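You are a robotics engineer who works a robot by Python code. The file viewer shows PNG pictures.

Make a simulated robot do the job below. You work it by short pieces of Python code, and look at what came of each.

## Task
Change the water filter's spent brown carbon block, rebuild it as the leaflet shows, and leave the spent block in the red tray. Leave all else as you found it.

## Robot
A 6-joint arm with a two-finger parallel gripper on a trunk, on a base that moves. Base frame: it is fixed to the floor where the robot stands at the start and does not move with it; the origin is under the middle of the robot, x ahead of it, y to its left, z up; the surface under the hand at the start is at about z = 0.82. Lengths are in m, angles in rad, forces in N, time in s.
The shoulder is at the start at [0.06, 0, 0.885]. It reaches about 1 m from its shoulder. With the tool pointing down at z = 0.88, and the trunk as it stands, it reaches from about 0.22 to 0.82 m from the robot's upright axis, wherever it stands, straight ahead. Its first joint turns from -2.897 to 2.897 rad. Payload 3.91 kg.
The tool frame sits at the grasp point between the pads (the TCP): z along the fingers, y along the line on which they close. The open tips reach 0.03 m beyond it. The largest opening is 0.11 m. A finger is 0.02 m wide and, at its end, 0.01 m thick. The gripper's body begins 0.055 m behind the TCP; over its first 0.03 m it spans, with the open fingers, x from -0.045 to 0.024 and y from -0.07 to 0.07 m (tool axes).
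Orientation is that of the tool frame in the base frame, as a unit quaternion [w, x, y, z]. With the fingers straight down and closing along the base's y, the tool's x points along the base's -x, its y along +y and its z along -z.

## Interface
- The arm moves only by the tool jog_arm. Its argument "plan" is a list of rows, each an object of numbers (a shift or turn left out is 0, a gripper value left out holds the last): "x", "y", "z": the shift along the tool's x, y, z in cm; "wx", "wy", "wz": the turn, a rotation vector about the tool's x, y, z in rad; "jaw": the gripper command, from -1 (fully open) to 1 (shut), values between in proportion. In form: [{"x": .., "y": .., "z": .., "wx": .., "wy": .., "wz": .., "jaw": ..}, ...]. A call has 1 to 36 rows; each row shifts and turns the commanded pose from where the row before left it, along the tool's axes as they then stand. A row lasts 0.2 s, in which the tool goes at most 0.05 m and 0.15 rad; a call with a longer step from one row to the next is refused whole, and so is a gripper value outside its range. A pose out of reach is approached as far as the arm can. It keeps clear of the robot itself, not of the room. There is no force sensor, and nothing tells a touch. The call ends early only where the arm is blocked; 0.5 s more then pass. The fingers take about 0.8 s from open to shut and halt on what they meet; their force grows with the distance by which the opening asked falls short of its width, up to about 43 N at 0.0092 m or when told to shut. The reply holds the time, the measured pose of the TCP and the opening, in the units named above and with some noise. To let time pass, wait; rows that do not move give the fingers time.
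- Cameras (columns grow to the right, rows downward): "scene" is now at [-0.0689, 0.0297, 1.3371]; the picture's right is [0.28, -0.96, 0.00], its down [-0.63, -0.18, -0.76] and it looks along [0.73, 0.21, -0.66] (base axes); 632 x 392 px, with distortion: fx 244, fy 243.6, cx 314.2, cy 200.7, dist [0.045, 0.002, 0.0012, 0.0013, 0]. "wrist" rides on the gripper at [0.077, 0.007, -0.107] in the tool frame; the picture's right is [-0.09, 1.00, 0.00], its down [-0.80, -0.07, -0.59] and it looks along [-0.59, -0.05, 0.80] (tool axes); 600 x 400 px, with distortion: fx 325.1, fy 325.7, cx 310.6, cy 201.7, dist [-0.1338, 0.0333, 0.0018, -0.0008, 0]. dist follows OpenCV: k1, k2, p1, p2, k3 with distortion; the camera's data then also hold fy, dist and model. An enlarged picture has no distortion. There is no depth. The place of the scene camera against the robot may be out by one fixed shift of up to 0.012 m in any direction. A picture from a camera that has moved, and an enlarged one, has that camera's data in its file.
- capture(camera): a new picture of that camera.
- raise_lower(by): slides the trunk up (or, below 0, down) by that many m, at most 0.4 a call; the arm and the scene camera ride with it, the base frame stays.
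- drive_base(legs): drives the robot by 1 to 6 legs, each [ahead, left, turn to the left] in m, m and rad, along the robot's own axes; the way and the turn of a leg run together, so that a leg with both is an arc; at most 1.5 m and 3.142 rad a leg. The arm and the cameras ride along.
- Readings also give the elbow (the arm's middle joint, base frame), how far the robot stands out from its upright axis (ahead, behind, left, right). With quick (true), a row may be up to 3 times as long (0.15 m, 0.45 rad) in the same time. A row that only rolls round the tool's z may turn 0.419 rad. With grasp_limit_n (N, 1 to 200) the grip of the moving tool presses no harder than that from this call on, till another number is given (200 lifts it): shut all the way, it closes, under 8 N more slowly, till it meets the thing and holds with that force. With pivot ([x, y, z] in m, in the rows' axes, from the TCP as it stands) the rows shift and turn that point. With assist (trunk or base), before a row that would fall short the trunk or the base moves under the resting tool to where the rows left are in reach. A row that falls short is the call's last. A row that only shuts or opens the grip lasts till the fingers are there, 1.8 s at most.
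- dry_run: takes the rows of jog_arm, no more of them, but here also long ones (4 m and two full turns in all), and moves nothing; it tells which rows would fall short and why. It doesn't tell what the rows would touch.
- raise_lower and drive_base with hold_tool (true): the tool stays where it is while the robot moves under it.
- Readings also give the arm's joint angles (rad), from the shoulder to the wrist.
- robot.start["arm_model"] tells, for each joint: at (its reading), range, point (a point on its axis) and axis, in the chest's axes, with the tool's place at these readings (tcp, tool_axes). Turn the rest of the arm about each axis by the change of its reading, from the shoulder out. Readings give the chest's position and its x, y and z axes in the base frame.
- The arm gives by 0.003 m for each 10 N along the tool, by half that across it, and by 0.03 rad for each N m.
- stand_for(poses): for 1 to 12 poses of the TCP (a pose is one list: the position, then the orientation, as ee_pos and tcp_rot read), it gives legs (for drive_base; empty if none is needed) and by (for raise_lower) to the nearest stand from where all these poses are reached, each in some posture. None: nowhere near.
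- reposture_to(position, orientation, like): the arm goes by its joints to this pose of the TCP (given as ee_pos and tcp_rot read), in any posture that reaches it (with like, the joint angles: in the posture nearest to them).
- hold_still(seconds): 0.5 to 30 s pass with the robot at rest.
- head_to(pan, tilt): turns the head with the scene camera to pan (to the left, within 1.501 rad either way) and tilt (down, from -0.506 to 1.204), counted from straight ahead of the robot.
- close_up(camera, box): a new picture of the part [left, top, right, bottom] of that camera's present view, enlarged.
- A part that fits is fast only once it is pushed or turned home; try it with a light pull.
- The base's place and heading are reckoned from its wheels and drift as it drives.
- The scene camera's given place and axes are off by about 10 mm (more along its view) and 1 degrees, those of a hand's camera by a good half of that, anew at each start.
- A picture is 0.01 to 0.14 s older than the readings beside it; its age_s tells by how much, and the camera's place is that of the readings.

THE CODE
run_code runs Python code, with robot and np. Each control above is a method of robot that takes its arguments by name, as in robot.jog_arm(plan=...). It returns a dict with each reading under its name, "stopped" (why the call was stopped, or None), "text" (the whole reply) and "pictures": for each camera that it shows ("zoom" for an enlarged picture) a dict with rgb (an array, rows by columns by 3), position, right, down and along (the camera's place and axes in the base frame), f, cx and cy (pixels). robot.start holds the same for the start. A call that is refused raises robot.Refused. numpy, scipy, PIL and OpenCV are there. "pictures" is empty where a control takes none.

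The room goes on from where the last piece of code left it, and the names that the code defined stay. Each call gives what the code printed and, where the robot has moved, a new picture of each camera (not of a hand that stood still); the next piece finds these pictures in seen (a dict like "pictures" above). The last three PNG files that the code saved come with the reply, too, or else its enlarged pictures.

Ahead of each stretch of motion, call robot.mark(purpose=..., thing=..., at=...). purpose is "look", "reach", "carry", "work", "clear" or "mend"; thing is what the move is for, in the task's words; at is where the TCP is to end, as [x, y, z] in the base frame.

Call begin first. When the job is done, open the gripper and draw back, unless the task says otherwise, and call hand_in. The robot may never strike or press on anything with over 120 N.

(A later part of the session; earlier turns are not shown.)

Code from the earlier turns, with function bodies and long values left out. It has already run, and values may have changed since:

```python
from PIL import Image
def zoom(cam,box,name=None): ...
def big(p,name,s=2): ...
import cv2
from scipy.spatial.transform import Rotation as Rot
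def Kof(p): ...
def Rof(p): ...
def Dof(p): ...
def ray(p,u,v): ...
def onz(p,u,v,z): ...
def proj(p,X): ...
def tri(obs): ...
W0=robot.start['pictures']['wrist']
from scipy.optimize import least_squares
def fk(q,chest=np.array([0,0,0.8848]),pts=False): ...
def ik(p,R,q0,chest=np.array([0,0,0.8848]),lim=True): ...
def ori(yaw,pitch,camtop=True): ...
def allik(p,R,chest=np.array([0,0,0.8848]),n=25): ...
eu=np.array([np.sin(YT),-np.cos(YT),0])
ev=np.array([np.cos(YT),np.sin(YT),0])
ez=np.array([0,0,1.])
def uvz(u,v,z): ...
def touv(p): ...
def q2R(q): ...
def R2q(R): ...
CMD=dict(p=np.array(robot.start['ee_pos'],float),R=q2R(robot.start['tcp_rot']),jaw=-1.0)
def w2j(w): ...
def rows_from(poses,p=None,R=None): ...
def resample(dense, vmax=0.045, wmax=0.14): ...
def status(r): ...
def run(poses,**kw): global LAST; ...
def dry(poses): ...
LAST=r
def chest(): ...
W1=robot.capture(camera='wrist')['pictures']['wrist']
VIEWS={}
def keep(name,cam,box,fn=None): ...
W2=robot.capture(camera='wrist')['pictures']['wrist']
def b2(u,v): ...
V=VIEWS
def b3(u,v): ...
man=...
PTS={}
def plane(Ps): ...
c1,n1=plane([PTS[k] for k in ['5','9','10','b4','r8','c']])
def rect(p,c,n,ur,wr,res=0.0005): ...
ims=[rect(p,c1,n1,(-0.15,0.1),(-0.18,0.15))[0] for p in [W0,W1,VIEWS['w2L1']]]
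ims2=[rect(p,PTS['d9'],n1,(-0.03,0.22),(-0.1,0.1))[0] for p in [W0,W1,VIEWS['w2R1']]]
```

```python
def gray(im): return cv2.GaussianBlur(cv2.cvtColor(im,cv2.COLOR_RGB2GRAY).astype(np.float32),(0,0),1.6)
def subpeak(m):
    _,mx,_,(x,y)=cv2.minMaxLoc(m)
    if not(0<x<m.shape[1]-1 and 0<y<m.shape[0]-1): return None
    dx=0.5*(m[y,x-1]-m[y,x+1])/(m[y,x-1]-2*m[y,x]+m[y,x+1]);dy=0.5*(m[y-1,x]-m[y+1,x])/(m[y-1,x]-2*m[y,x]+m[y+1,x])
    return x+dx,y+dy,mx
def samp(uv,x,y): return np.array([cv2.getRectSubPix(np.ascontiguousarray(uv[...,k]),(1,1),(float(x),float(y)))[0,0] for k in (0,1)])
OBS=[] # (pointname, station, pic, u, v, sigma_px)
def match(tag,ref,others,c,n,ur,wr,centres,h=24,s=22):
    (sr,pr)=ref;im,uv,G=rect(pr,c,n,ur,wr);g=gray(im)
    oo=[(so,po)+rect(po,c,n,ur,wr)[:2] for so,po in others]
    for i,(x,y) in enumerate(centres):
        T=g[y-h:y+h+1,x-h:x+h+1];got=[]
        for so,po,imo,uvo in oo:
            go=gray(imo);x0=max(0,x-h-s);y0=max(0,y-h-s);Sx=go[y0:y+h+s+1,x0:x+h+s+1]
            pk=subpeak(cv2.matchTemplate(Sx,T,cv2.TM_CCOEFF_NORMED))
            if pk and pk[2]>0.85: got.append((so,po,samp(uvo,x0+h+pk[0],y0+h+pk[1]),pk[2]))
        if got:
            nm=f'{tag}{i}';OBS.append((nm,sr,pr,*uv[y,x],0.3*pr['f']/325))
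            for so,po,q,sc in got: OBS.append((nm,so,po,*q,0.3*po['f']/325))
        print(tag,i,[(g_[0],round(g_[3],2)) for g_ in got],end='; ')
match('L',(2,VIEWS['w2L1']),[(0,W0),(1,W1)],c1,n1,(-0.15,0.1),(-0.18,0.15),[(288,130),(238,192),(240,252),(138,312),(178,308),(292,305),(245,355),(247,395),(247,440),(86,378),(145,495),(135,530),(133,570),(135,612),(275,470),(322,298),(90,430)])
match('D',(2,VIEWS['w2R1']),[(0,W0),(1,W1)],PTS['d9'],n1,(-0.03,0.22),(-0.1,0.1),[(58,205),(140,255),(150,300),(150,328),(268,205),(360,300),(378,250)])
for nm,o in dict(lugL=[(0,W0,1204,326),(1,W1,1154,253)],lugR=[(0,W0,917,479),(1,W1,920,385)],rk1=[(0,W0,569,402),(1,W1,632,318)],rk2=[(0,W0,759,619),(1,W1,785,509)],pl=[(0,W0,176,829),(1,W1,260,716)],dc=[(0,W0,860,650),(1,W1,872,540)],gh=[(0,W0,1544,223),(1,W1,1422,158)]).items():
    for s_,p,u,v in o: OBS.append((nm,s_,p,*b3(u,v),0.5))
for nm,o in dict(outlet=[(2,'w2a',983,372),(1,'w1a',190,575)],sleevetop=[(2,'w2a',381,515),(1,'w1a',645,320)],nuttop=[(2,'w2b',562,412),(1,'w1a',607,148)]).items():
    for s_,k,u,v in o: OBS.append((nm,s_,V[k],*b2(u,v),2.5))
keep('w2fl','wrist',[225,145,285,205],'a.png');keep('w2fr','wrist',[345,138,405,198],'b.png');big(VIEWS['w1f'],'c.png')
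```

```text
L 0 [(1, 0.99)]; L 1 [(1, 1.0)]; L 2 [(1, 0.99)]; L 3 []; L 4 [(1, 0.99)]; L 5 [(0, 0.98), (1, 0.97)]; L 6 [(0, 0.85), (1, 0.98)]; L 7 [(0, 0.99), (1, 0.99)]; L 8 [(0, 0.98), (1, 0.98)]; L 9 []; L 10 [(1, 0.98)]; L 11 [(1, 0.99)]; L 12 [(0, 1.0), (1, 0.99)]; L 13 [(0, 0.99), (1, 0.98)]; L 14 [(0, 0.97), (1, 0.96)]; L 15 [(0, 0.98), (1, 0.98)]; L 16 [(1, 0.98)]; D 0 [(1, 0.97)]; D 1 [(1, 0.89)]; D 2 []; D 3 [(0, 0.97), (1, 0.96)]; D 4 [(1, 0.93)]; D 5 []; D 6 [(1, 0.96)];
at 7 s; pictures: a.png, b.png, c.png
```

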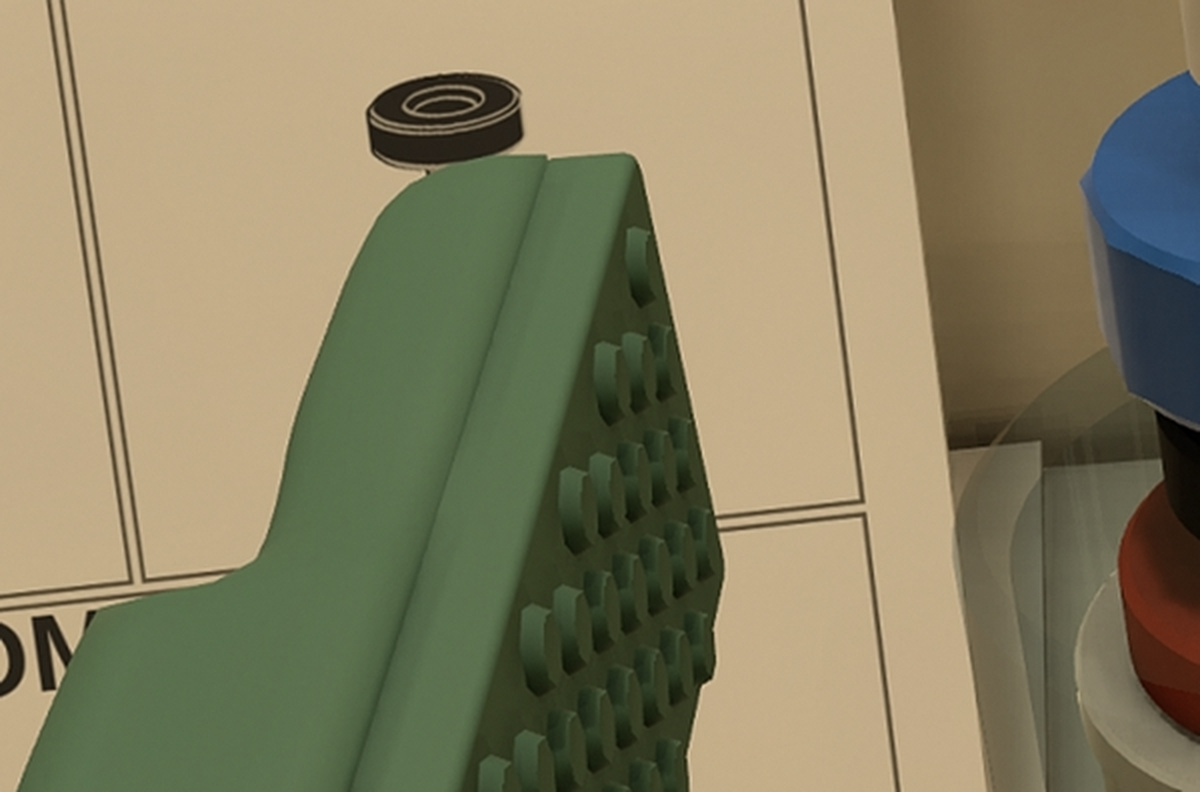

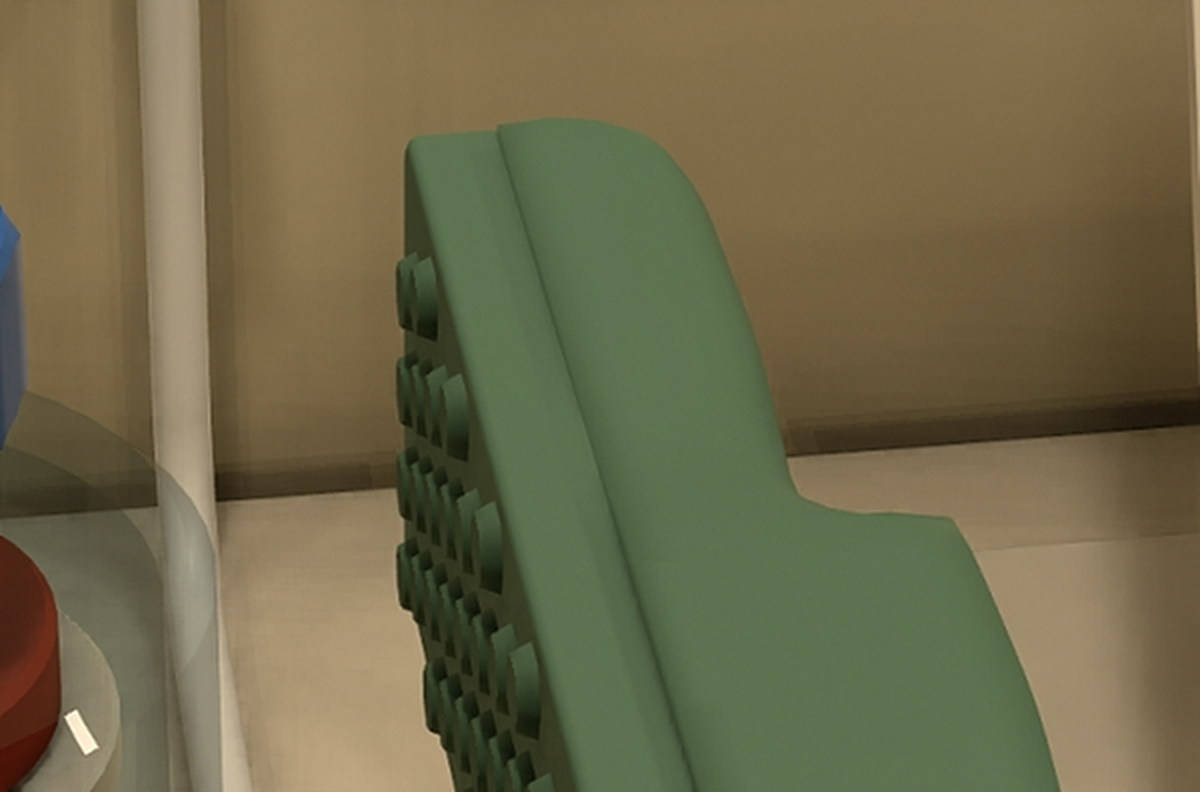

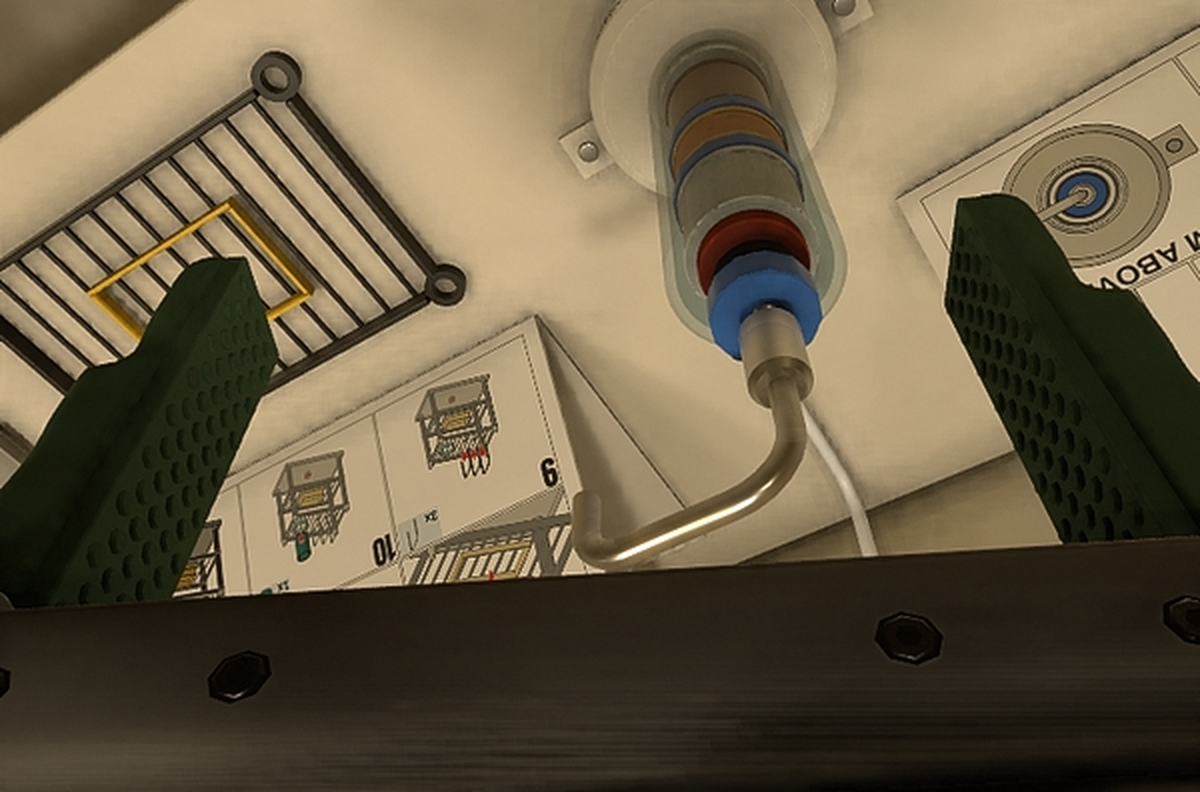

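```python
MNT=[]
def addmount(p,r):
    R=q2R(r['tcp_rot']);MNT.append((R.T@(p['position']-np.array(r['ee_pos'])),R.T@Rof(p)))
addmount(W0,robot.start);addmount(W2,LAST)
MNT.append((V['w1a']['tcp'][1].T@(V['w1a']['position']-V['w1a']['tcp'][0]),V['w1a']['tcp'][1].T@Rof(V['w1a'])))
def mnom(): return np.mean([m[0] for m in MNT],0),Rot.from_matrix(np.array([m[1] for m in MNT])).mean().as_matrix()
print([m[0] for m in MNT],mnom())
def norm_uv(p,u,v): return cv2.undistortPointsIter(np.array([[[u,v]]],float),Kof(p),Dof(p),None,None,(3,50,1e-9))[0,0]
TOBS=[('top',-1,0.05,V['w2fl'],*b2(636,153),2),('bot',-1,0.05,V['w2fl'],*b2(724,575),4),('top',1,0.05,V['w2fr'],*b2(407,138),2),('bot',1,0.05,V['w2fr'],*b2(407,598),6),
('top',-1,0.1098,V['w1f'],*b2(247,257),0.7),('bot',-1,0.1098,V['w1f'],*b2(279,360),1),('top',1,0.1098,V['w1f'],*b2(958,198),0.7),('bot',1,0.1098,V['w1f'],*b2(946,305),1),
('s1',-1,0,W2,*b3(597,874),0.4),('s1',1,0,W2,*b3(1217,839),0.4),('s2',-1,0,W2,*b3(372,880),0.5),('s2',1,0,W2,*b3(1472,818),0.5)]
def ortho(R): return Rot.from_matrix(R).as_matrix()
def BA(verbose=True):
    names=sorted({o[0] for o in OBS});sts=sorted({o[1] for o in OBS});ni={n:i for i,n in enumerate(names)};si={s:i for i,s in enumerate(sts)}
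    cam={o[1]:(np.array(o[2]['position']),ortho(Rof(o[2]))) for o in OBS}
    X0=np.array([tri([(o[2],o[3],o[4]) for o in OBS if o[0]==n])[0] for n in names])
    on=np.array([norm_uv(o[2],o[3],o[4]) for o in OBS]);ow=np.array([o[2]['f']/o[5] for o in OBS]);oi=np.array([ni[o[0]] for o in OBS]);os_=np.array([si[o[1]] for o in OBS])
    tn=np.array([norm_uv(o[3],o[4],o[5]) for o in TOBS]);tw=np.array([o[3]['f']/o[6] for o in TOBS])
    mt,mR=mnom();ns=len(sts)
    def unpack(x): return x[:6],x[6:15],x[15:15+6*ns].reshape(ns,6),x[15+6*ns:].reshape(-1,3)
    def f(x):
        m,g,d,X=unpack(x);Rc=Rot.from_rotvec(m[3:]).as_matrix()
        Cs=[];Rs=[]
        for s in sts:
            c,R=cam[s];dd=d[si[s]];Cs.append(c+dd[:3]+R@m[:3]);Rs.append(Rot.from_rotvec(dd[3:]).as_matrix()@R@Rc)
        Cs=np.array(Cs);Rs=np.array(Rs)
        Xc=np.einsum('ni,nij->nj',X[oi]-Cs[os_],Rs[os_]);r1=((Xc[:,:2]/Xc[:,2:]-on)*ow[:,None]).ravel()
        T=[]
        for o in TOBS:
            if o[0]=='top':T.append([g[0],o[1]*(o[2]/2+g[3]),g[2]])
            elif o[0]=='bot':T.append([g[1],o[1]*(o[2]/2+g[3]),g[2]])
            elif o[0]=='s1':T.append([g[4],o[1]*g[6],g[5]])
            else:T.append([g[4],o[1]*g[7],g[5]])
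        Tc=(np.array(T)-(mt+mR@m[:3]))@(mR@Rc);r2=((Tc[:,:2]/Tc[:,2:]-tn)*tw[:,None]).ravel()
        r3=np.r_[m[:3]/0.005,m[3:]/0.01,(g[0]+g[1])/0.001,(g[0]-0.01)/0.002,(g[2]-0.03)/0.001,(g[3]-0.0005)/0.001,(g[4]-0.024)/0.002,g[8],(d[:,:3]/0.0005).ravel(),(d[:,3:]/0.002).ravel()]
        return np.r_[r1,r2,r3]
    x0=np.r_[np.zeros(6),[0.01,-0.01,0.03,0.0005,0.024,-0.06,0.025,0.05,0],np.zeros(6*ns),X0.ravel()]
    s=least_squares(f,x0,loss='soft_l1',x_scale=0.001)
    m,g,d,X=unpack(s.x);C=np.linalg.inv(s.jac.T@s.jac)
    if verbose:
        print('mount',m*1000,'+-',np.sqrt(np.diag(C))[:6]*1000);print('g',g);print('st',d*1000);r=f(s.x);print('rms',r[:2*len(OBS)].std(),'tool',r[2*len(OBS):2*len(OBS)+2*len(TOBS)].round(1))
    return m,dict(zip(sts,d)),dict(zip(names,X))
MC,DST,WP=BA()
for k in ['lugL','lugR','dc','gh','outlet','sleevetop','nuttop','rk1']: print(k,WP[k],touv(WP[k]))
```

```text
[array([ 0.0771,  0.0056, -0.1083]), array([ 0.0764,  0.0062, -0.1081]), array([ 0.0769,  0.0072, -0.1071])] (array([ 0.0768,  0.0063, -0.1079]), array([[-0.0887, -0.8009, -0.5921],
       [ 0.9961, -0.0712, -0.0528],
       [ 0.0001, -0.5945,  0.8041]]))
mount [ 1.1419 -2.736  -9.5695 -0.5912 -3.3751  1.3918] +- [0.2805 0.9185 1.3241 2.5706 1.6542 1.2646]
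g [ 0.0095 -0.01    0.0292  0.0007  0.0242 -0.065   0.0247  0.045  -0.    ]
st [[-0.0036  0.1128  0.0582  0.2471 -1.3711 -0.1555]
 [ 0.2998 -0.0569 -0.1428  1.443   0.7709 -0.4115]
 [-0.2942 -0.0539  0.0805 -1.8936 -0.1589  0.9517]]
rms 3.112799757911098 tool [-0.   0.1  0.3  0.2  0.1  0.   0.  -2.  -0.7 -0.4  0.6 -1.4  0.2  0.2 -0.6  0.9  0.4 -0.1  0.4  0.1 -0.4  0.4 -0.4 -0.4]
lugL [0.4868 0.1785 0.8222] [-0.0681 -0.0018  0.8222]
lugR [0.5468 0.0614 0.8178] [0.0635 0.0013 0.8178]
dc [0.6384 0.0246 0.8163] [0.1365 0.0679 0.8163]
gh [0.4397 0.2819 0.8653] [-0.1816  0.0008  0.8653]
outlet [0.5416 0.065  1.067 ] [ 0.058  -0.0018  1.067 ]
sleevetop [0.5152 0.1209 1.0571] [-0.0038 -0.0012  1.0571]
nuttop [0.5133 0.1199 1.0241] [-0.0038 -0.0034  1.0241]
rk1 [ 0.4955 -0.076   0.821 ] [ 0.1649 -0.1047  0.821 ]
at 7 s; pictures: none, as the robot has not moved
```

```python
def fix(p,d=None):
    q=dict(p);R=ortho(Rof(p));d=np.zeros(6) if d is None else d
    q['position']=np.array(p['position'])+d[:3]+R@MC[:3]
    R2=Rot.from_rotvec(d[3:]).as_matrix()@R@Rot.from_rotvec(MC[3:]).as_matrix()
    q['right'],q['down'],q['along']=R2.T
    return q
def prune(th=3.5):
    global OBS
    bad=[]
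    for o in OBS:
        e=np.linalg.norm(proj(fix(o[2],DST[o[1]]),WP[o[0]])[0]-np.array(o[3:5]))/o[5]
        if e>th: bad.append(o);print('bad',o[0],o[1],round(e,1))
    OBS=[o for o in OBS if not any(o is b for b in bad)]
    OBS=[o for o in OBS if sum(1 for k in OBS if k[0]==o[0])>1]
prune();MC,DST,WP=BA()
for k in ['lugL','lugR','dc','gh','outlet','sleevetop','nuttop','rk1']: print(k,WP[k],touv(WP[k]))
# circle fit from hand-picked rim points
def circ_res(p,uvs,c,r,n=ez):
    out=[]
    th=np.linspace(0,2*np.pi,721);a=np.cross(n,[1,0.3,0.1]);a/=np.linalg.norm(a);b=np.cross(n,a)
    C=proj(p,c+r*(np.cos(th)[:,None]*a+np.sin(th)[:,None]*b))
    Tn=np.gradient(C,axis=0);Tn/=np.linalg.norm(Tn,axis=1)[:,None]
    for uv in uvs:
        i=np.argmin(((C-uv)**2).sum(1));dd=np.array(uv)-C[i];out.append(dd[0]*Tn[i,1]-dd[1]*Tn[i,0])
    return np.array(out)
def overlay(p,circles,fn,s=2,pts=()):
    im=np.array(Image.fromarray(p['rgb']).resize((p['rgb'].shape[1]*s,p['rgb'].shape[0]*s),Image.LANCZOS))
    th=np.linspace(0,2*np.pi,73)
    for c,r in circles:
        C=(proj(p,np.array(c)+r*np.stack([np.cos(th),np.sin(th),0*th],1))+0.5)*s-0.5
        for q in C:
            if np.abs(q).max()<1e4: cv2.circle(im,(int(round(q[0])),int(round(q[1]))),1,(0,255,255),-1)
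    for X in pts:
        q=(proj(p,X)[0]+0.5)*s-0.5;cv2.drawMarker(im,(int(round(q[0])),int(round(q[1]))),(255,0,255),cv2.MARKER_CROSS,14,1)
    Image.fromarray(im).save(fn)
big(VIEWS['w1b'],'a.png');big(VIEWS['w1c'],'b.png')
```

```text
bad L6 2 7.9
bad L6 0 30.6
mount [ 1.1832 -2.5307 -9.7316  0.1115 -3.6277  1.3897] +- [0.2754 0.9407 1.3503 2.5815 1.6201 1.2596]
g [ 0.0096 -0.01    0.0291  0.0007  0.0241 -0.0651  0.0247  0.0451  0.    ]
st [[ 0.0085  0.1555  0.0707  0.1544 -1.3398 -0.1272]
 [ 0.3254 -0.0664 -0.1805  1.4096  0.6874 -0.3227]
 [-0.3402 -0.0838  0.1018 -1.581  -0.1599  0.8262]]
rms 0.20266558349429817 tool [-0.   0.1  0.3  0.2  0.1  0.   0.  -2.  -0.6 -0.4  0.6 -1.4  0.2  0.2 -0.6  0.9  0.3 -0.1  0.3  0.1 -0.4  0.3 -0.4 -0.4]
lugL [0.4865 0.1784 0.8227] [-0.0681 -0.0021  0.8227]
lugR [0.5465 0.0614 0.818 ] [0.0634 0.0011 0.818 ]
dc [0.6382 0.0246 0.8164] [0.1364 0.0676 0.8164]
gh [0.4395 0.2816 0.8658] [-0.1815  0.0005  0.8658]
outlet [0.5416 0.0649 1.0671] [ 0.058  -0.0018  1.0671]
sleevetop [0.5152 0.1209 1.0572] [-0.0038 -0.0013  1.0572]
nuttop [0.5132 0.1199 1.0242] [-0.0038 -0.0035  1.0242]
rk1 [ 0.4953 -0.0761  0.8211] [ 0.1649 -0.1049  0.8211]
at 7 s; pictures: a.png, b.png
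```

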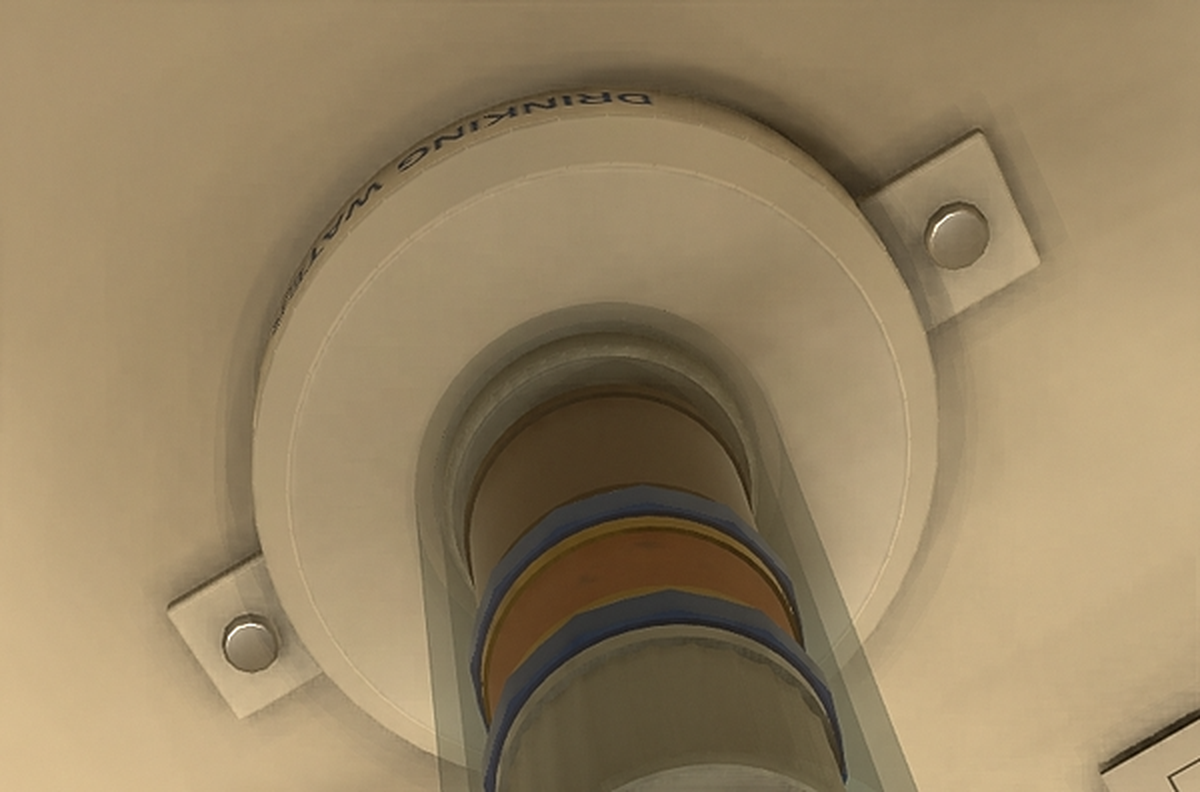

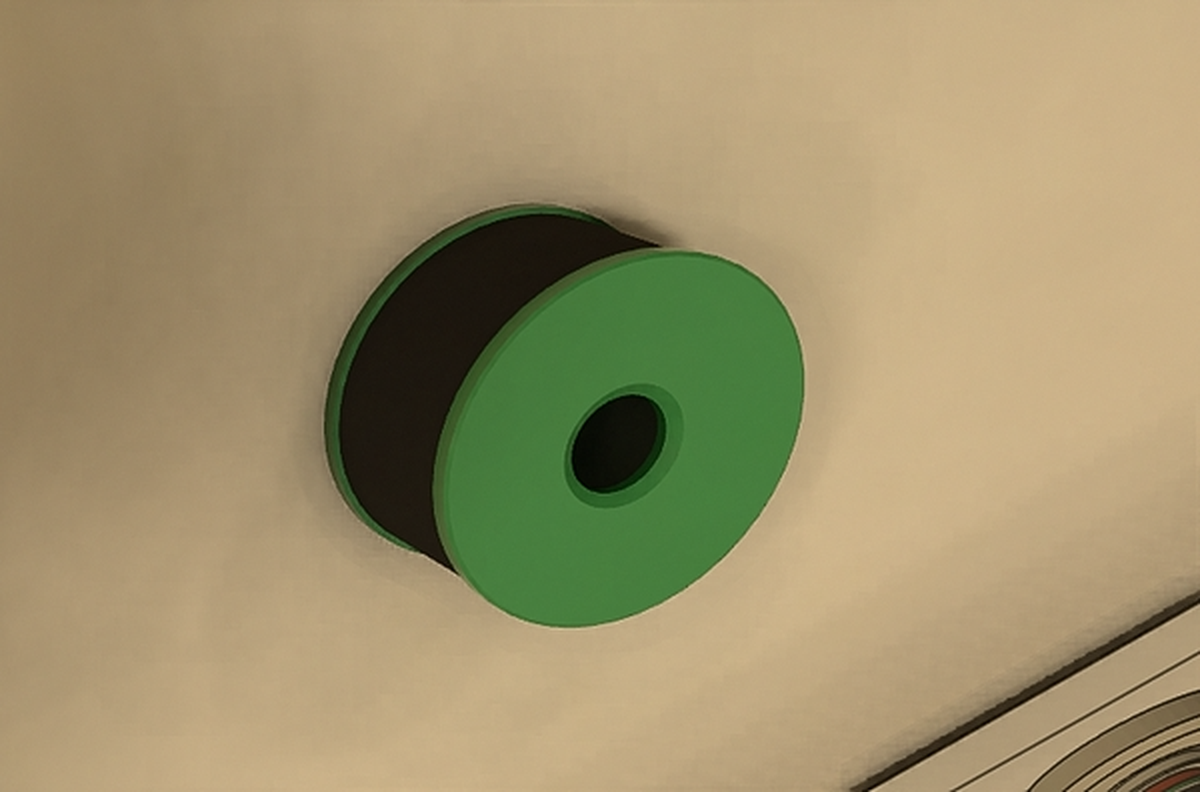

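```python
FV={k:fix(V[k],DST[int(k[1])]) for k in V}
PK={
'sleeve_top':[('w2b',[(417,76),(450,100),(520,109),(590,95),(636,58)]),('w1a',[(567,305),(600,258),(650,246),(703,268),(720,305),(600,360)])],
'sleeve_bot':[('w2b',[(449,352),(490,376),(550,382),(620,367),(656,335)]),('w1a',[(550,185),(580,145),(625,134),(670,148)])],
'nut_top':[('w2b',[(378,420),(420,478),(520,502),(620,493),(720,445),(747,400),(700,345),(420,368)]),('w1a',[(484,160),(520,82),(610,53),(700,85),(735,160),(510,228)])],
'nut_bot':[('w2b',[(402,590),(470,623),(560,634),(660,618),(745,562)]),('w1a',[(500,42),(550,10),(605,1),(670,12),(712,45)])],
'wash_bot':[('w2b',[(433,670),(480,715),(570,730),(670,710),(735,640)])],
'red_top':[('w2c',[(353,160),(400,218),(520,238),(640,208),(698,135)])],
'red_bot':[('w2c',[(362,230),(420,277),(520,294),(630,266),(695,200)])],
'white_top':[('w2c',[(323,225),(380,300),(520,328),(660,290),(738,190)])],
'white_bot':[('w2c',[(400,582),(540,617),(680,580),(365,520),(752,480)]),('w1b',[(497,780),(550,675),(670,624),(790,675),(842,760)])],
'blue2_bot':[('w2c',[(400,636),(480,668),(560,677),(640,662),(710,625)]),('w1b',[(535,645),(600,602),(670,589),(745,606),(800,652)])],
'blue1_bot':[('w1b',[(478,620),(520,537),(578,498),(645,484),(712,497),(763,538)])],
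'brown_bot':[('w1b',[(465,520),(510,428),(610,384),(710,420),(750,490)])],
'hous_bot':[('w1b',[(416,480),(470,360),(605,302),(730,355)])],
'hous_top':[('w2c',[(243,135),(290,42),(803,135),(760,45)]),('w1a',[(372,60),(400,160),(480,213),(798,30),(775,115)])],
'base_top':[('w1b',[(290,480),(370,275),(600,164),(820,240),(908,420),(860,635),(335,650)])],
}
def fit_axis(PK,FV,c0,init):
    ks=list(PK)
    def f(x):
        return np.concatenate([circ_res(FV[v],[b2(*q) for q in pts],np.array([x[0],x[1],x[2+2*i]]),x[3+2*i]) for i,k in enumerate(ks) for v,pts in PK[k]])
    s=least_squares(f,np.r_[c0,np.ravel([init[k] for k in ks])],x_scale=0.001,loss='soft_l1')
    print('axis',s.x[:2],touv(np.r_[s.x[:2],0]),'rms',f(s.x).std())
    out={k:s.x[2+2*i:4+2*i] for i,k in enumerate(ks)}
    for k in ks: print(k,out[k])
    return s.x[:2],out
init=dict(sleeve_top=(1.055,.008),sleeve_bot=(1.03,.008),nut_top=(1.024,.015),nut_bot=(1.01,.015),wash_bot=(1.0,.013),red_top=(.99,.017),red_bot=(.985,.017),white_top=(.985,.021),white_bot=(.945,.021),blue2_bot=(.937,.022),blue1_bot=(.9,.022),brown_bot=(.86,.021),hous_bot=(.84,.028),hous_top=(.998,.028),base_top=(.84,.048))
AXY,RINGS=fit_axis(PK,FV,[0.5145,0.12],init)
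cs=[(np.r_[AXY,z],r) for z,r in RINGS.values()]
overlay(FV['w2f'],cs,'a.png');overlay(FV['w1f'],cs,'b.png')
```

```text
axis [0.5152 0.1208] [-0.0037 -0.0013  0.    ] rms 1.448909315592146
sleeve_top [1.0551 0.0089]
sleeve_bot [1.0309 0.009 ]
nut_top [1.0235 0.0159]
nut_bot [1.0111 0.0169]
wash_bot [0.9991 0.0139]
red_top [0.9931 0.0179]
red_bot [0.9865 0.0179]
white_top [0.9852 0.0218]
white_bot [0.9462 0.022 ]
blue2_bot [0.9378 0.0228]
blue1_bot [0.9003 0.0224]
brown_bot [0.8588 0.022 ]
hous_bot [0.8409 0.0287]
hous_top [0.9962 0.0291]
base_top [0.8434 0.0494]
at 7 s; pictures: a.png, b.png
```

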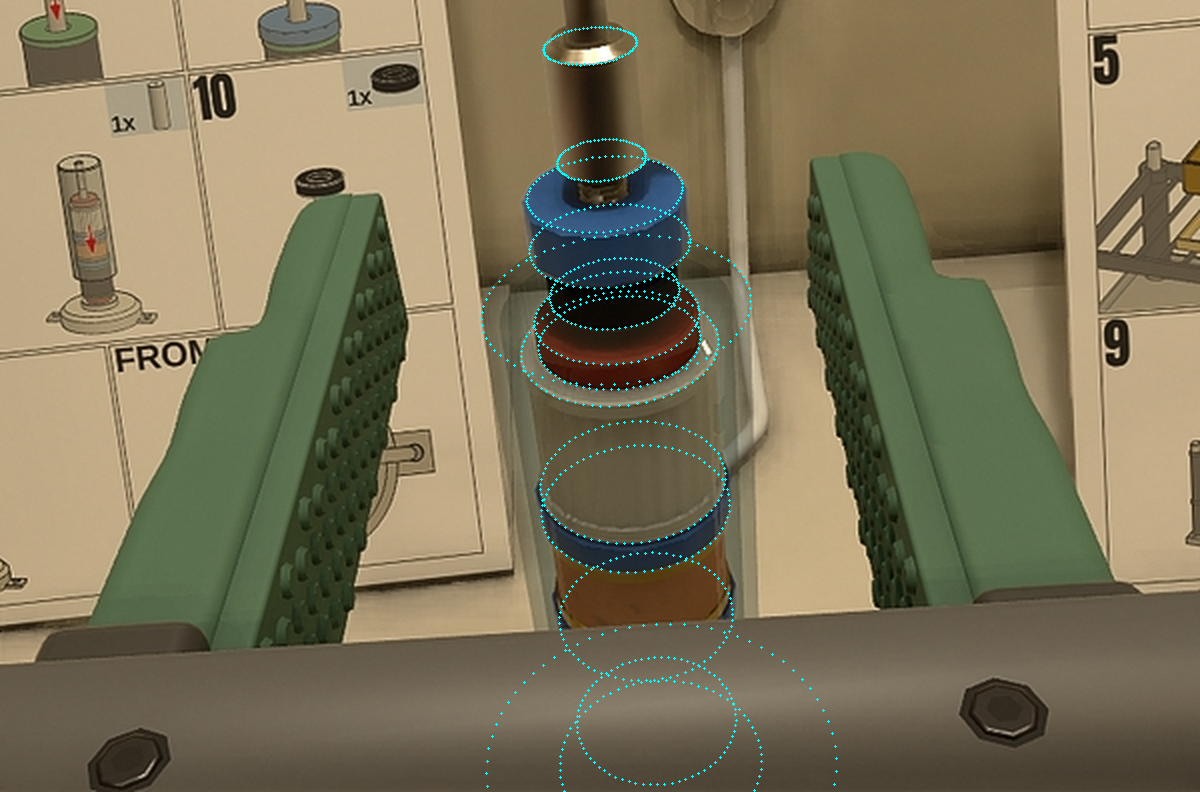

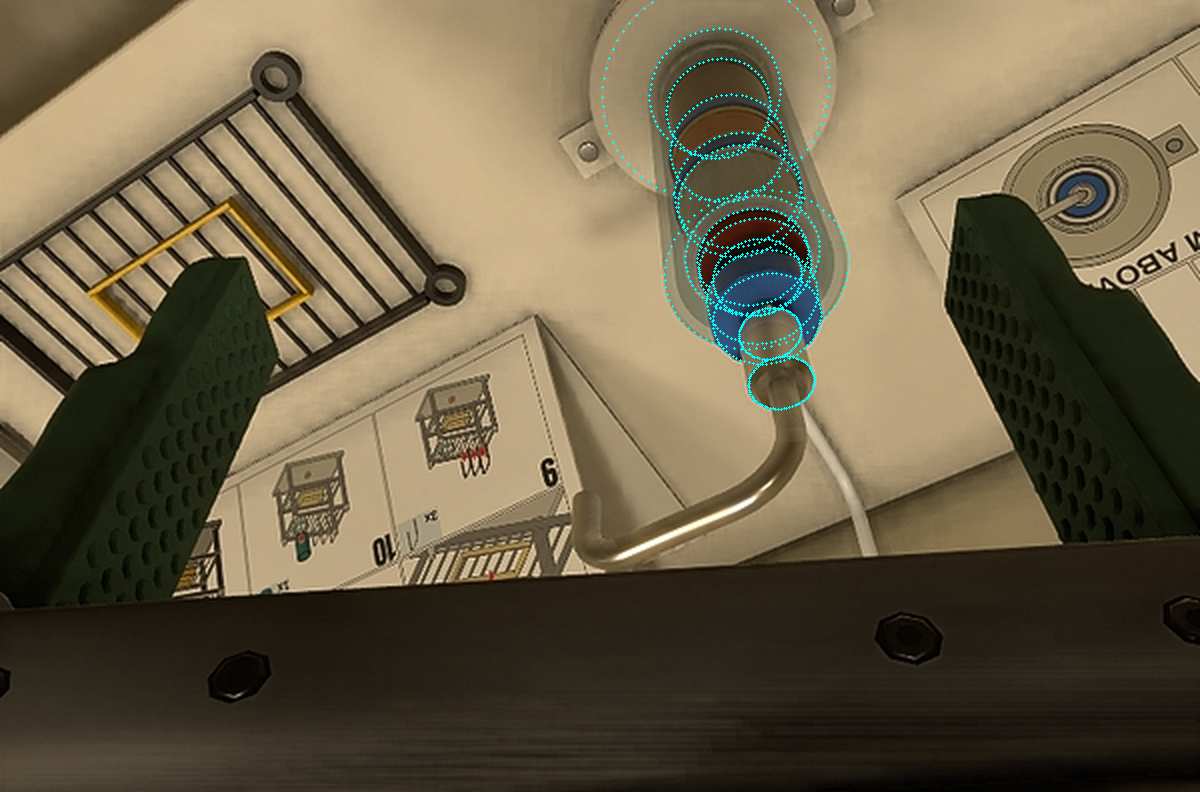

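```python
F=np.r_[AXY,0.]
def line(p,R=None,jaw=None,v=0.04,w=0.14,p0=None,R0=None,j0=None):
    p0=CMD['p'] if p0 is None else p0;R0=CMD['R'] if R0 is None else R0;R=R0 if R is None else R
    return resample([(p0,R0,CMD['jaw'] if j0 is None else j0),(np.array(p,float),R,jaw)],v,w)
def path(wps,rad=0.03,w=0.14):
    """wps: (p,R or None,jaw or None,step per row). Corners are rounded; speed changes are eased."""
    P=[CMD['p']];Rs=[CMD['R']];J=[CMD['jaw']];Vs=[];RD=[]
    for wp in wps:
        p,R,j,v=wp[:4]
        P.append(np.array(p,float));Rs.append(Rs[-1] if R is None else R);J.append(J[-1] if j is None else j);Vs.append(v);RD.append(wp[4] if len(wp)>4 else rad)
    n=len(wps);L=[np.linalg.norm(P[i+1]-P[i]) for i in range(n)]
    def pos(s):
        i=min(int(s),n-1);f=s-i
        for k in (i,i+1):
            if 0<k<n and L[k-1]>1e-6 and L[k]>1e-6 and RD[k-1]>0:
                a=min(RD[k-1]/L[k-1],0.5);b=min(RD[k-1]/L[k],0.5)
                if k-a<=s<=k+b:
                    t=0.5*(s-(k-a))/a if s<k else 0.5+0.5*(s-k)/b
                    A=P[k]+(P[k-1]-P[k])*a;B=P[k]+(P[k+1]-P[k])*b
                    return (1-t)**2*A+2*t*(1-t)*P[k]+t*t*B
        return P[i]+(P[i+1]-P[i])*f
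    def pose(s):
        i=min(int(s),n-1);f=s-i
        return pos(s),Rs[i]@Rot.from_rotvec(f*Rot.from_matrix(Rs[i].T@Rs[i+1]).as_rotvec()).as_matrix(),J[i]+f*(J[i+1]-J[i])
    ss=np.linspace(0,n,n*120+1);D=[pose(s) for s in ss]
    ds=np.array([np.linalg.norm(b[0]-a[0]) for a,b in zip(D[:-1],D[1:])]);dr=np.array([Rot.from_matrix(a[1].T@b[1]).magnitude() for a,b in zip(D[:-1],D[1:])])
    vv=np.array([Vs[min(int(s+1e-9),n-1)] for s in ss[:-1]]);acc=0.014
    vv[0]=min(vv[0],0.012);vv[-1]=min(vv[-1],0.008)
    for i in range(1,len(vv)): vv[i]=min(vv[i],np.sqrt(vv[i-1]**2+2*acc*ds[i]))
    for i in range(len(vv)-2,-1,-1): vv[i]=min(vv[i],np.sqrt(vv[i+1]**2+2*acc*ds[i]))
    c=np.r_[0,np.cumsum(np.maximum(np.maximum(ds/vv,dr/w),1e-9))]
    m=max(1,int(np.ceil(c[-1])))
    out=[pose(min(np.interp(t,c,ss),n)) for t in np.linspace(0,c[-1],m+1)[1:]]
    if all(abs(j-J[0])<1e-9 for j in J): out=[(a,b,None) for a,b,_ in out]
    return out
def grip(j,**kw): return run([(CMD['p'],CMD['R'],j)],**kw)
Rsp=ori(0.45,0.0)
p_sp=uvz(0,-0.023,1.044)
robot.mark(purpose='reach',thing='spout of the water filter',at=p_sp.tolist())
P=path([(uvz(0,-0.06,1.045),Rsp,w2j(0.04),0.035),(p_sp,Rsp,w2j(0.036),0.02)]);print(len(P))
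run(P)
def shot(name,box=(200,90,420,236),fn=None):
    p=keep(name,'wrist',list(box),fn);return fix(p)
W3=robot.capture(camera='wrist')['pictures']['wrist'];addmount(W3,LAST)
q=shot('w3a',(220,100,410,226))
cs=[(np.r_[AXY,z],r) for z,r in RINGS.values()]
overlay(q,cs[:5],'a.png')
```

```text
6
t 8.5 stopped None | tcp uvz [-0.0007 -0.0243  1.0452] err mm [-1.4  0.   1.2] rot err mrad [-2.3  3.8 -0.9] width 0.0359 q [0.122 0.414 2.164 2.491 1.101 0.328] chest z 0.9842
at 8 s; pictures: scene, wrist, a.png
```

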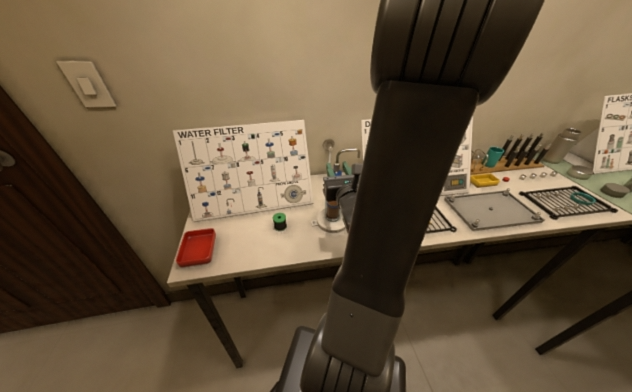

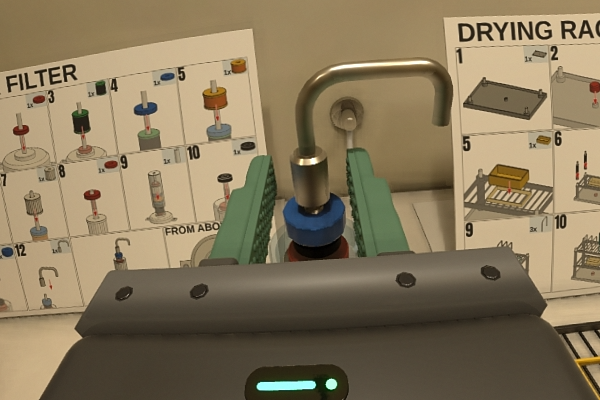

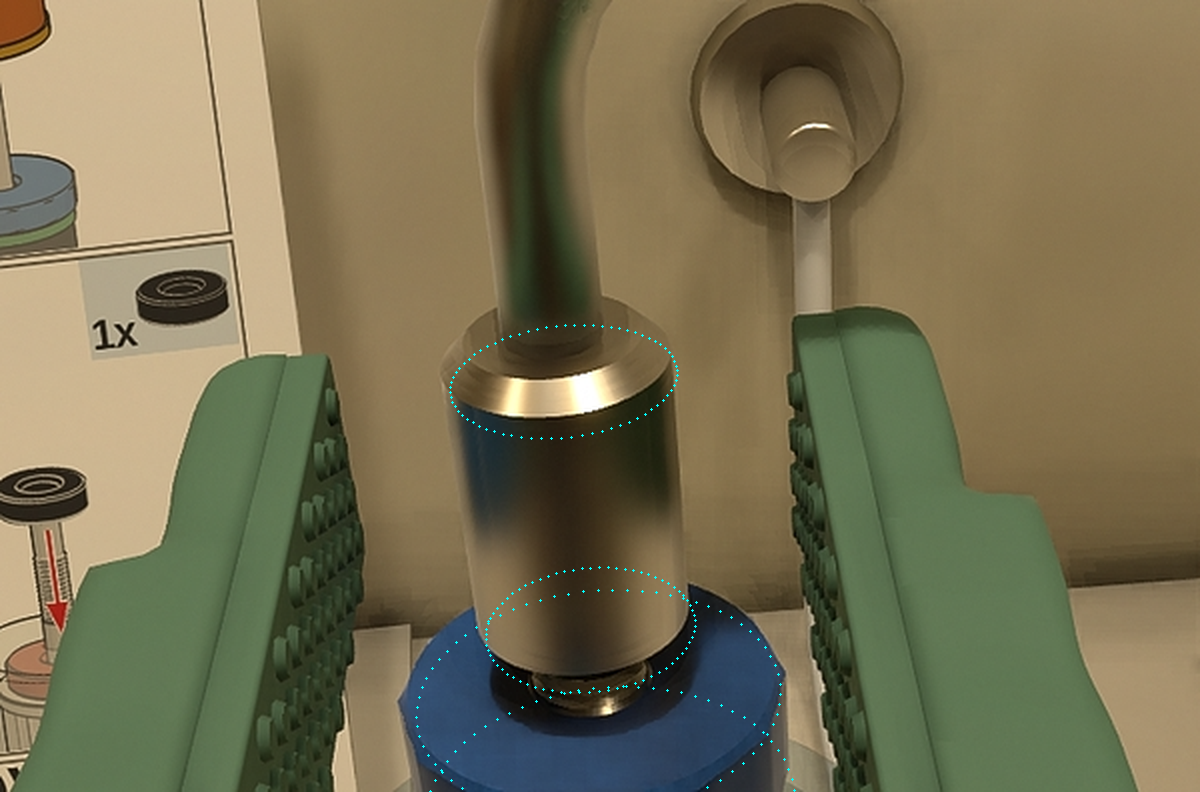

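```python
keep('w3L1','wrist',[0,25,290,320]);keep('w3R1','wrist',[430,10,600,300])
LP=[WP[k] for k in WP if k[0]=='L'];c1n,n1n=plane(LP);print(touv(c1n),n1n@eu,n1n@ev,n1n[2])
DP=[WP[k] for k in WP if k[0]=='D']+[WP['dc']];print([touv(x) for x in DP])
def match_pts(st,pics,prefix=('L','D'),h=22,s=20,th=0.88):
    # re-find known leaflet points in new pictures
    cnt=0
    for nm in [k for k in WP if k[0] in prefix and k[1:].isdigit()]:
        ref=max([o for o in OBS if o[0]==nm and o[1]!=st],key=lambda o:o[2]['f']/np.linalg.norm(WP[nm]-o[2]['position']))
        pr=fix(ref[2],DST[ref[1]]);d=ray(pr,ref[3],ref[4]);X=pr['position']+d*((WP[nm]-pr['position'])@d)
        e=0.0005*h;imr,_,_=rect(pr,X,n1n,(-e,e+1e-4),(-e,e+1e-4));best=None
        for p in pics:
            pf=fix(p)
            if (X-pf['position'])@pf['along']<0.05: continue
            e=0.0005*(h+s);im,uv,_=rect(pf,X,n1n,(-e,e+1e-4),(-e,e+1e-4))
            if not(0<uv[h+s,h+s,0]<p['rgb'].shape[1] and 0<uv[h+s,h+s,1]<p['rgb'].shape[0]): continue
            pk=subpeak(cv2.matchTemplate(gray(im),gray(imr),cv2.TM_CCOEFF_NORMED))
            if pk and pk[2]>th and (best is None or pk[2]>best[0]): best=(pk[2],p,samp(uv,h+pk[0],h+pk[1]))
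        if best: OBS.append((nm,st,best[1],*best[2],0.3*best[1]['f']/325));cnt+=1
    print('matched',cnt)
match_pts(3,[V['w3L1'],V['w3R1']])
OBS.append(('sleeveT',3,V['w3a'],*b2(559,362),1.5));OBS.append(('sleeveT',2,V['w2b'],*b2(527,68),1.5));OBS.append(('sleeveT',1,V['w1a'],*b2(643,308),1.5))
MC,DST,WP=BA();prune()
print(WP['sleeveT'],touv(WP['sleeveT']));print([m[0] for m in MNT])
def tool_of(p):
    mt,mR=mnom();R=ortho(Rof(p))@mR.T;return np.array(p['position'])-R@mt,R
def camtool():
    mt,mR=mnom();return mt+mR@MC[:3],mR@Rot.from_rotvec(MC[3:]).as_matrix()
def intool(p):
    q=dict(p);t,R=camtool();q['position']=t;q['right'],q['down'],q['along']=R.T;return q
q=fix(V['w3a'],DST[3]);t,R=camtool();Rt=Rof(q)@R.T;pt=q['position']-Rt@t
print('tool',touv(pt),'sleeve top in tool',Rt.T@(WP['sleeveT']-pt))
```

```text
[-0.2008  0.1528  0.9387] 0.05040955270498901 -0.8612344843742721 0.5057015324484039
[array([0.1526, 0.1042, 0.8976]), array([0.1928, 0.0922, 0.8759]), array([0.1981, 0.074 , 0.8442]), array([0.2535, 0.1047, 0.8979]), array([0.3058, 0.0944, 0.8787]), array([0.1401, 0.0689, 0.8164])]
matched 15
mount [  1.1038  -1.9401 -10.0695   0.8803  -3.5104   1.284 ] +- [0.2393 0.7316 1.1824 2.1662 1.3689 1.2478]
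g [ 0.0096 -0.01    0.0289  0.0007  0.0242 -0.0655  0.0247  0.0451 -0.    ]
st [[-0.1118  0.1978  0.264   0.5918 -1.537   0.0164]
 [ 0.2937  0.028  -0.2837  1.4021  0.6885 -0.1509]
 [-0.1211 -0.1026  0.494   0.099  -0.967   1.0704]
 [-0.0265 -0.1143 -0.4588 -1.8119  0.4597 -0.6543]]
rms 0.1913618814522746 tool [-0.2  0.1  0.2  0.3  0.1  0.   0.  -2.  -0.6 -0.4  0.6 -1.4  0.   0.2 -0.7  1.   0.4 -0.1  0.3  0.1 -0.4  0.4 -0.4 -0.4]
[0.5154 0.1209 1.0553] [-0.0001  0.0002  1.0553]
[array([ 0.0771,  0.0056, -0.1083]), array([ 0.0764,  0.0062, -0.1081]), array([ 0.0769,  0.0072, -0.1071]), array([ 0.078 ,  0.0067, -0.107 ])]
tool [-0.0001 -0.0238  1.0455] sleeve top in tool [0.0099 0.     0.0239]
at 8 s; pictures: 050_zoom.png, 051_zoom.png
```

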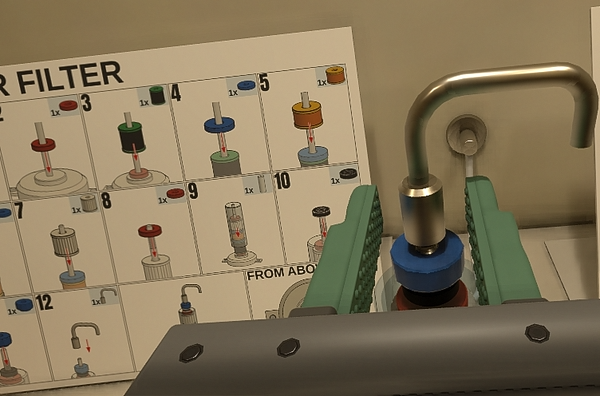

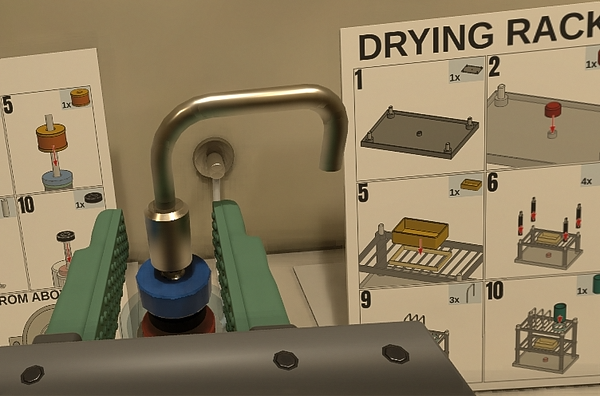

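```python
robot.mark(purpose='work',thing='spout: pull it off the rod',at=(p_sp+ez*0.012).tolist())
grip(1.0,grasp_limit_n=40)
q=shot('w4a',(220,100,410,226),'a.png')
run(line(p_sp+ez*0.012,v=0.003))
q=shot('w5a',(220,100,410,226),'b.png')
```

```text
t 9.0 stopped None | tcp uvz [-0.0007 -0.0247  1.0448] err mm [-1.8 -0.1  0.8] rot err mrad [-0.4 -4.5 -0.9] width 0.0171 q [0.124 0.422 2.166 2.494 1.119 0.319] chest z 0.9842
t 10.5 stopped None | tcp uvz [-0.     -0.0236  1.0561] err mm [-0.5 -0.3  0.1] rot err mrad [-1.7  1.1 -0.9] width 0.0171 q [0.122 0.374 2.154 2.473 1.065 0.363] chest z 0.9842
at 10 s; pictures: scene, wrist, a.png, b.png
```

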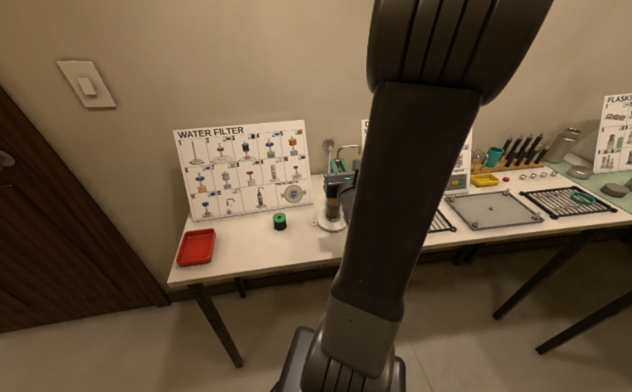

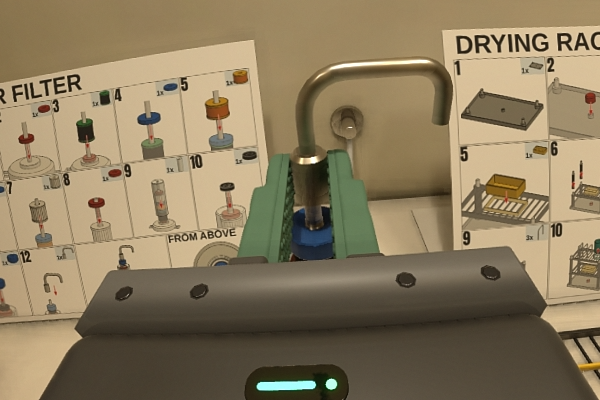

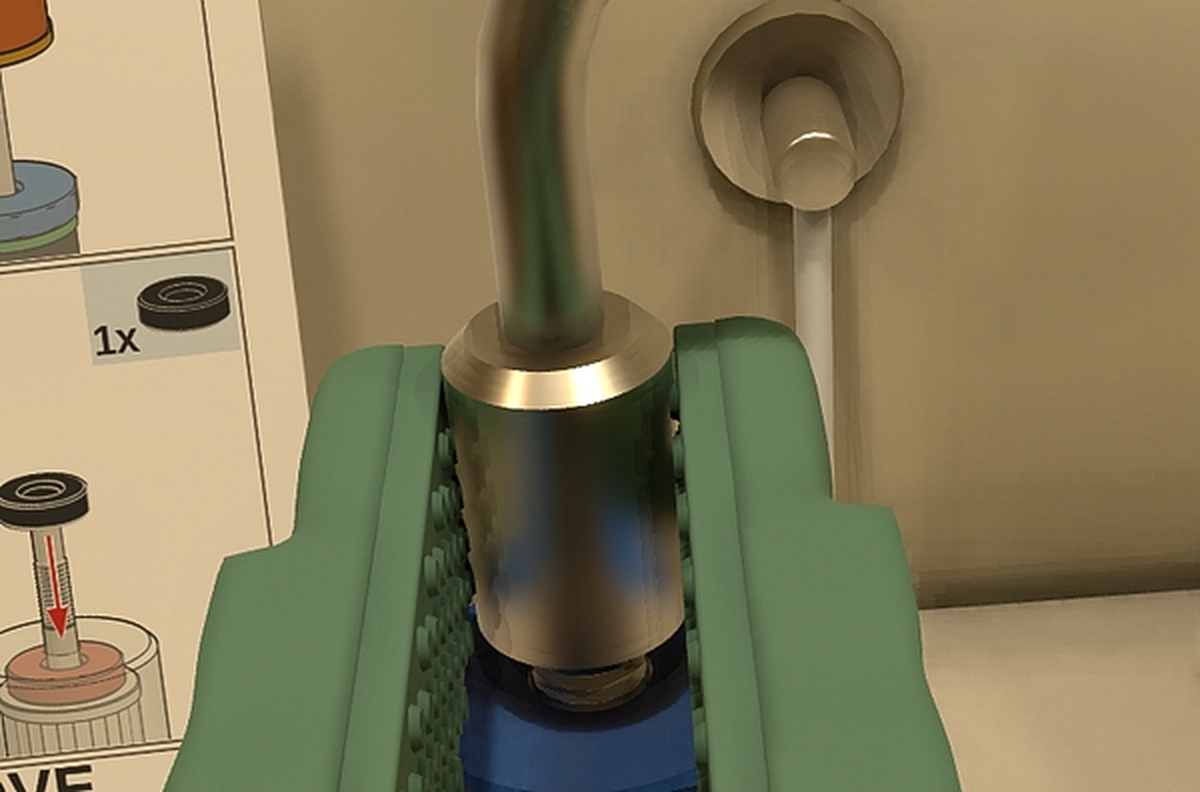

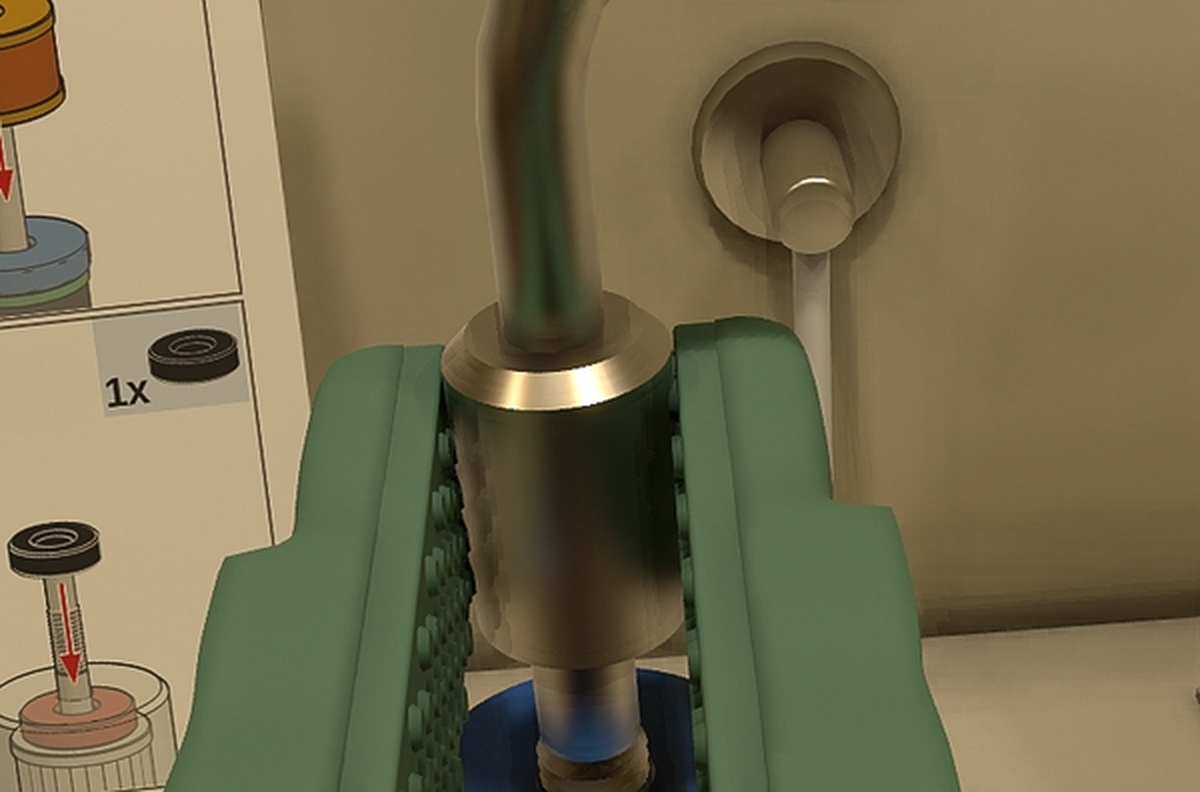

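```python
S5=robot.capture(camera='scene')['pictures']['scene']
sz1=zoom('scene',[160,115,370,295]);big(sz1,'a.png')
sz2=zoom('scene',[300,165,380,240]);big(sz2,'b.png')
print(sz1['rgb'].shape)
```

```text
(389, 632, 3)
at 10 s; pictures: a.png, b.png
```

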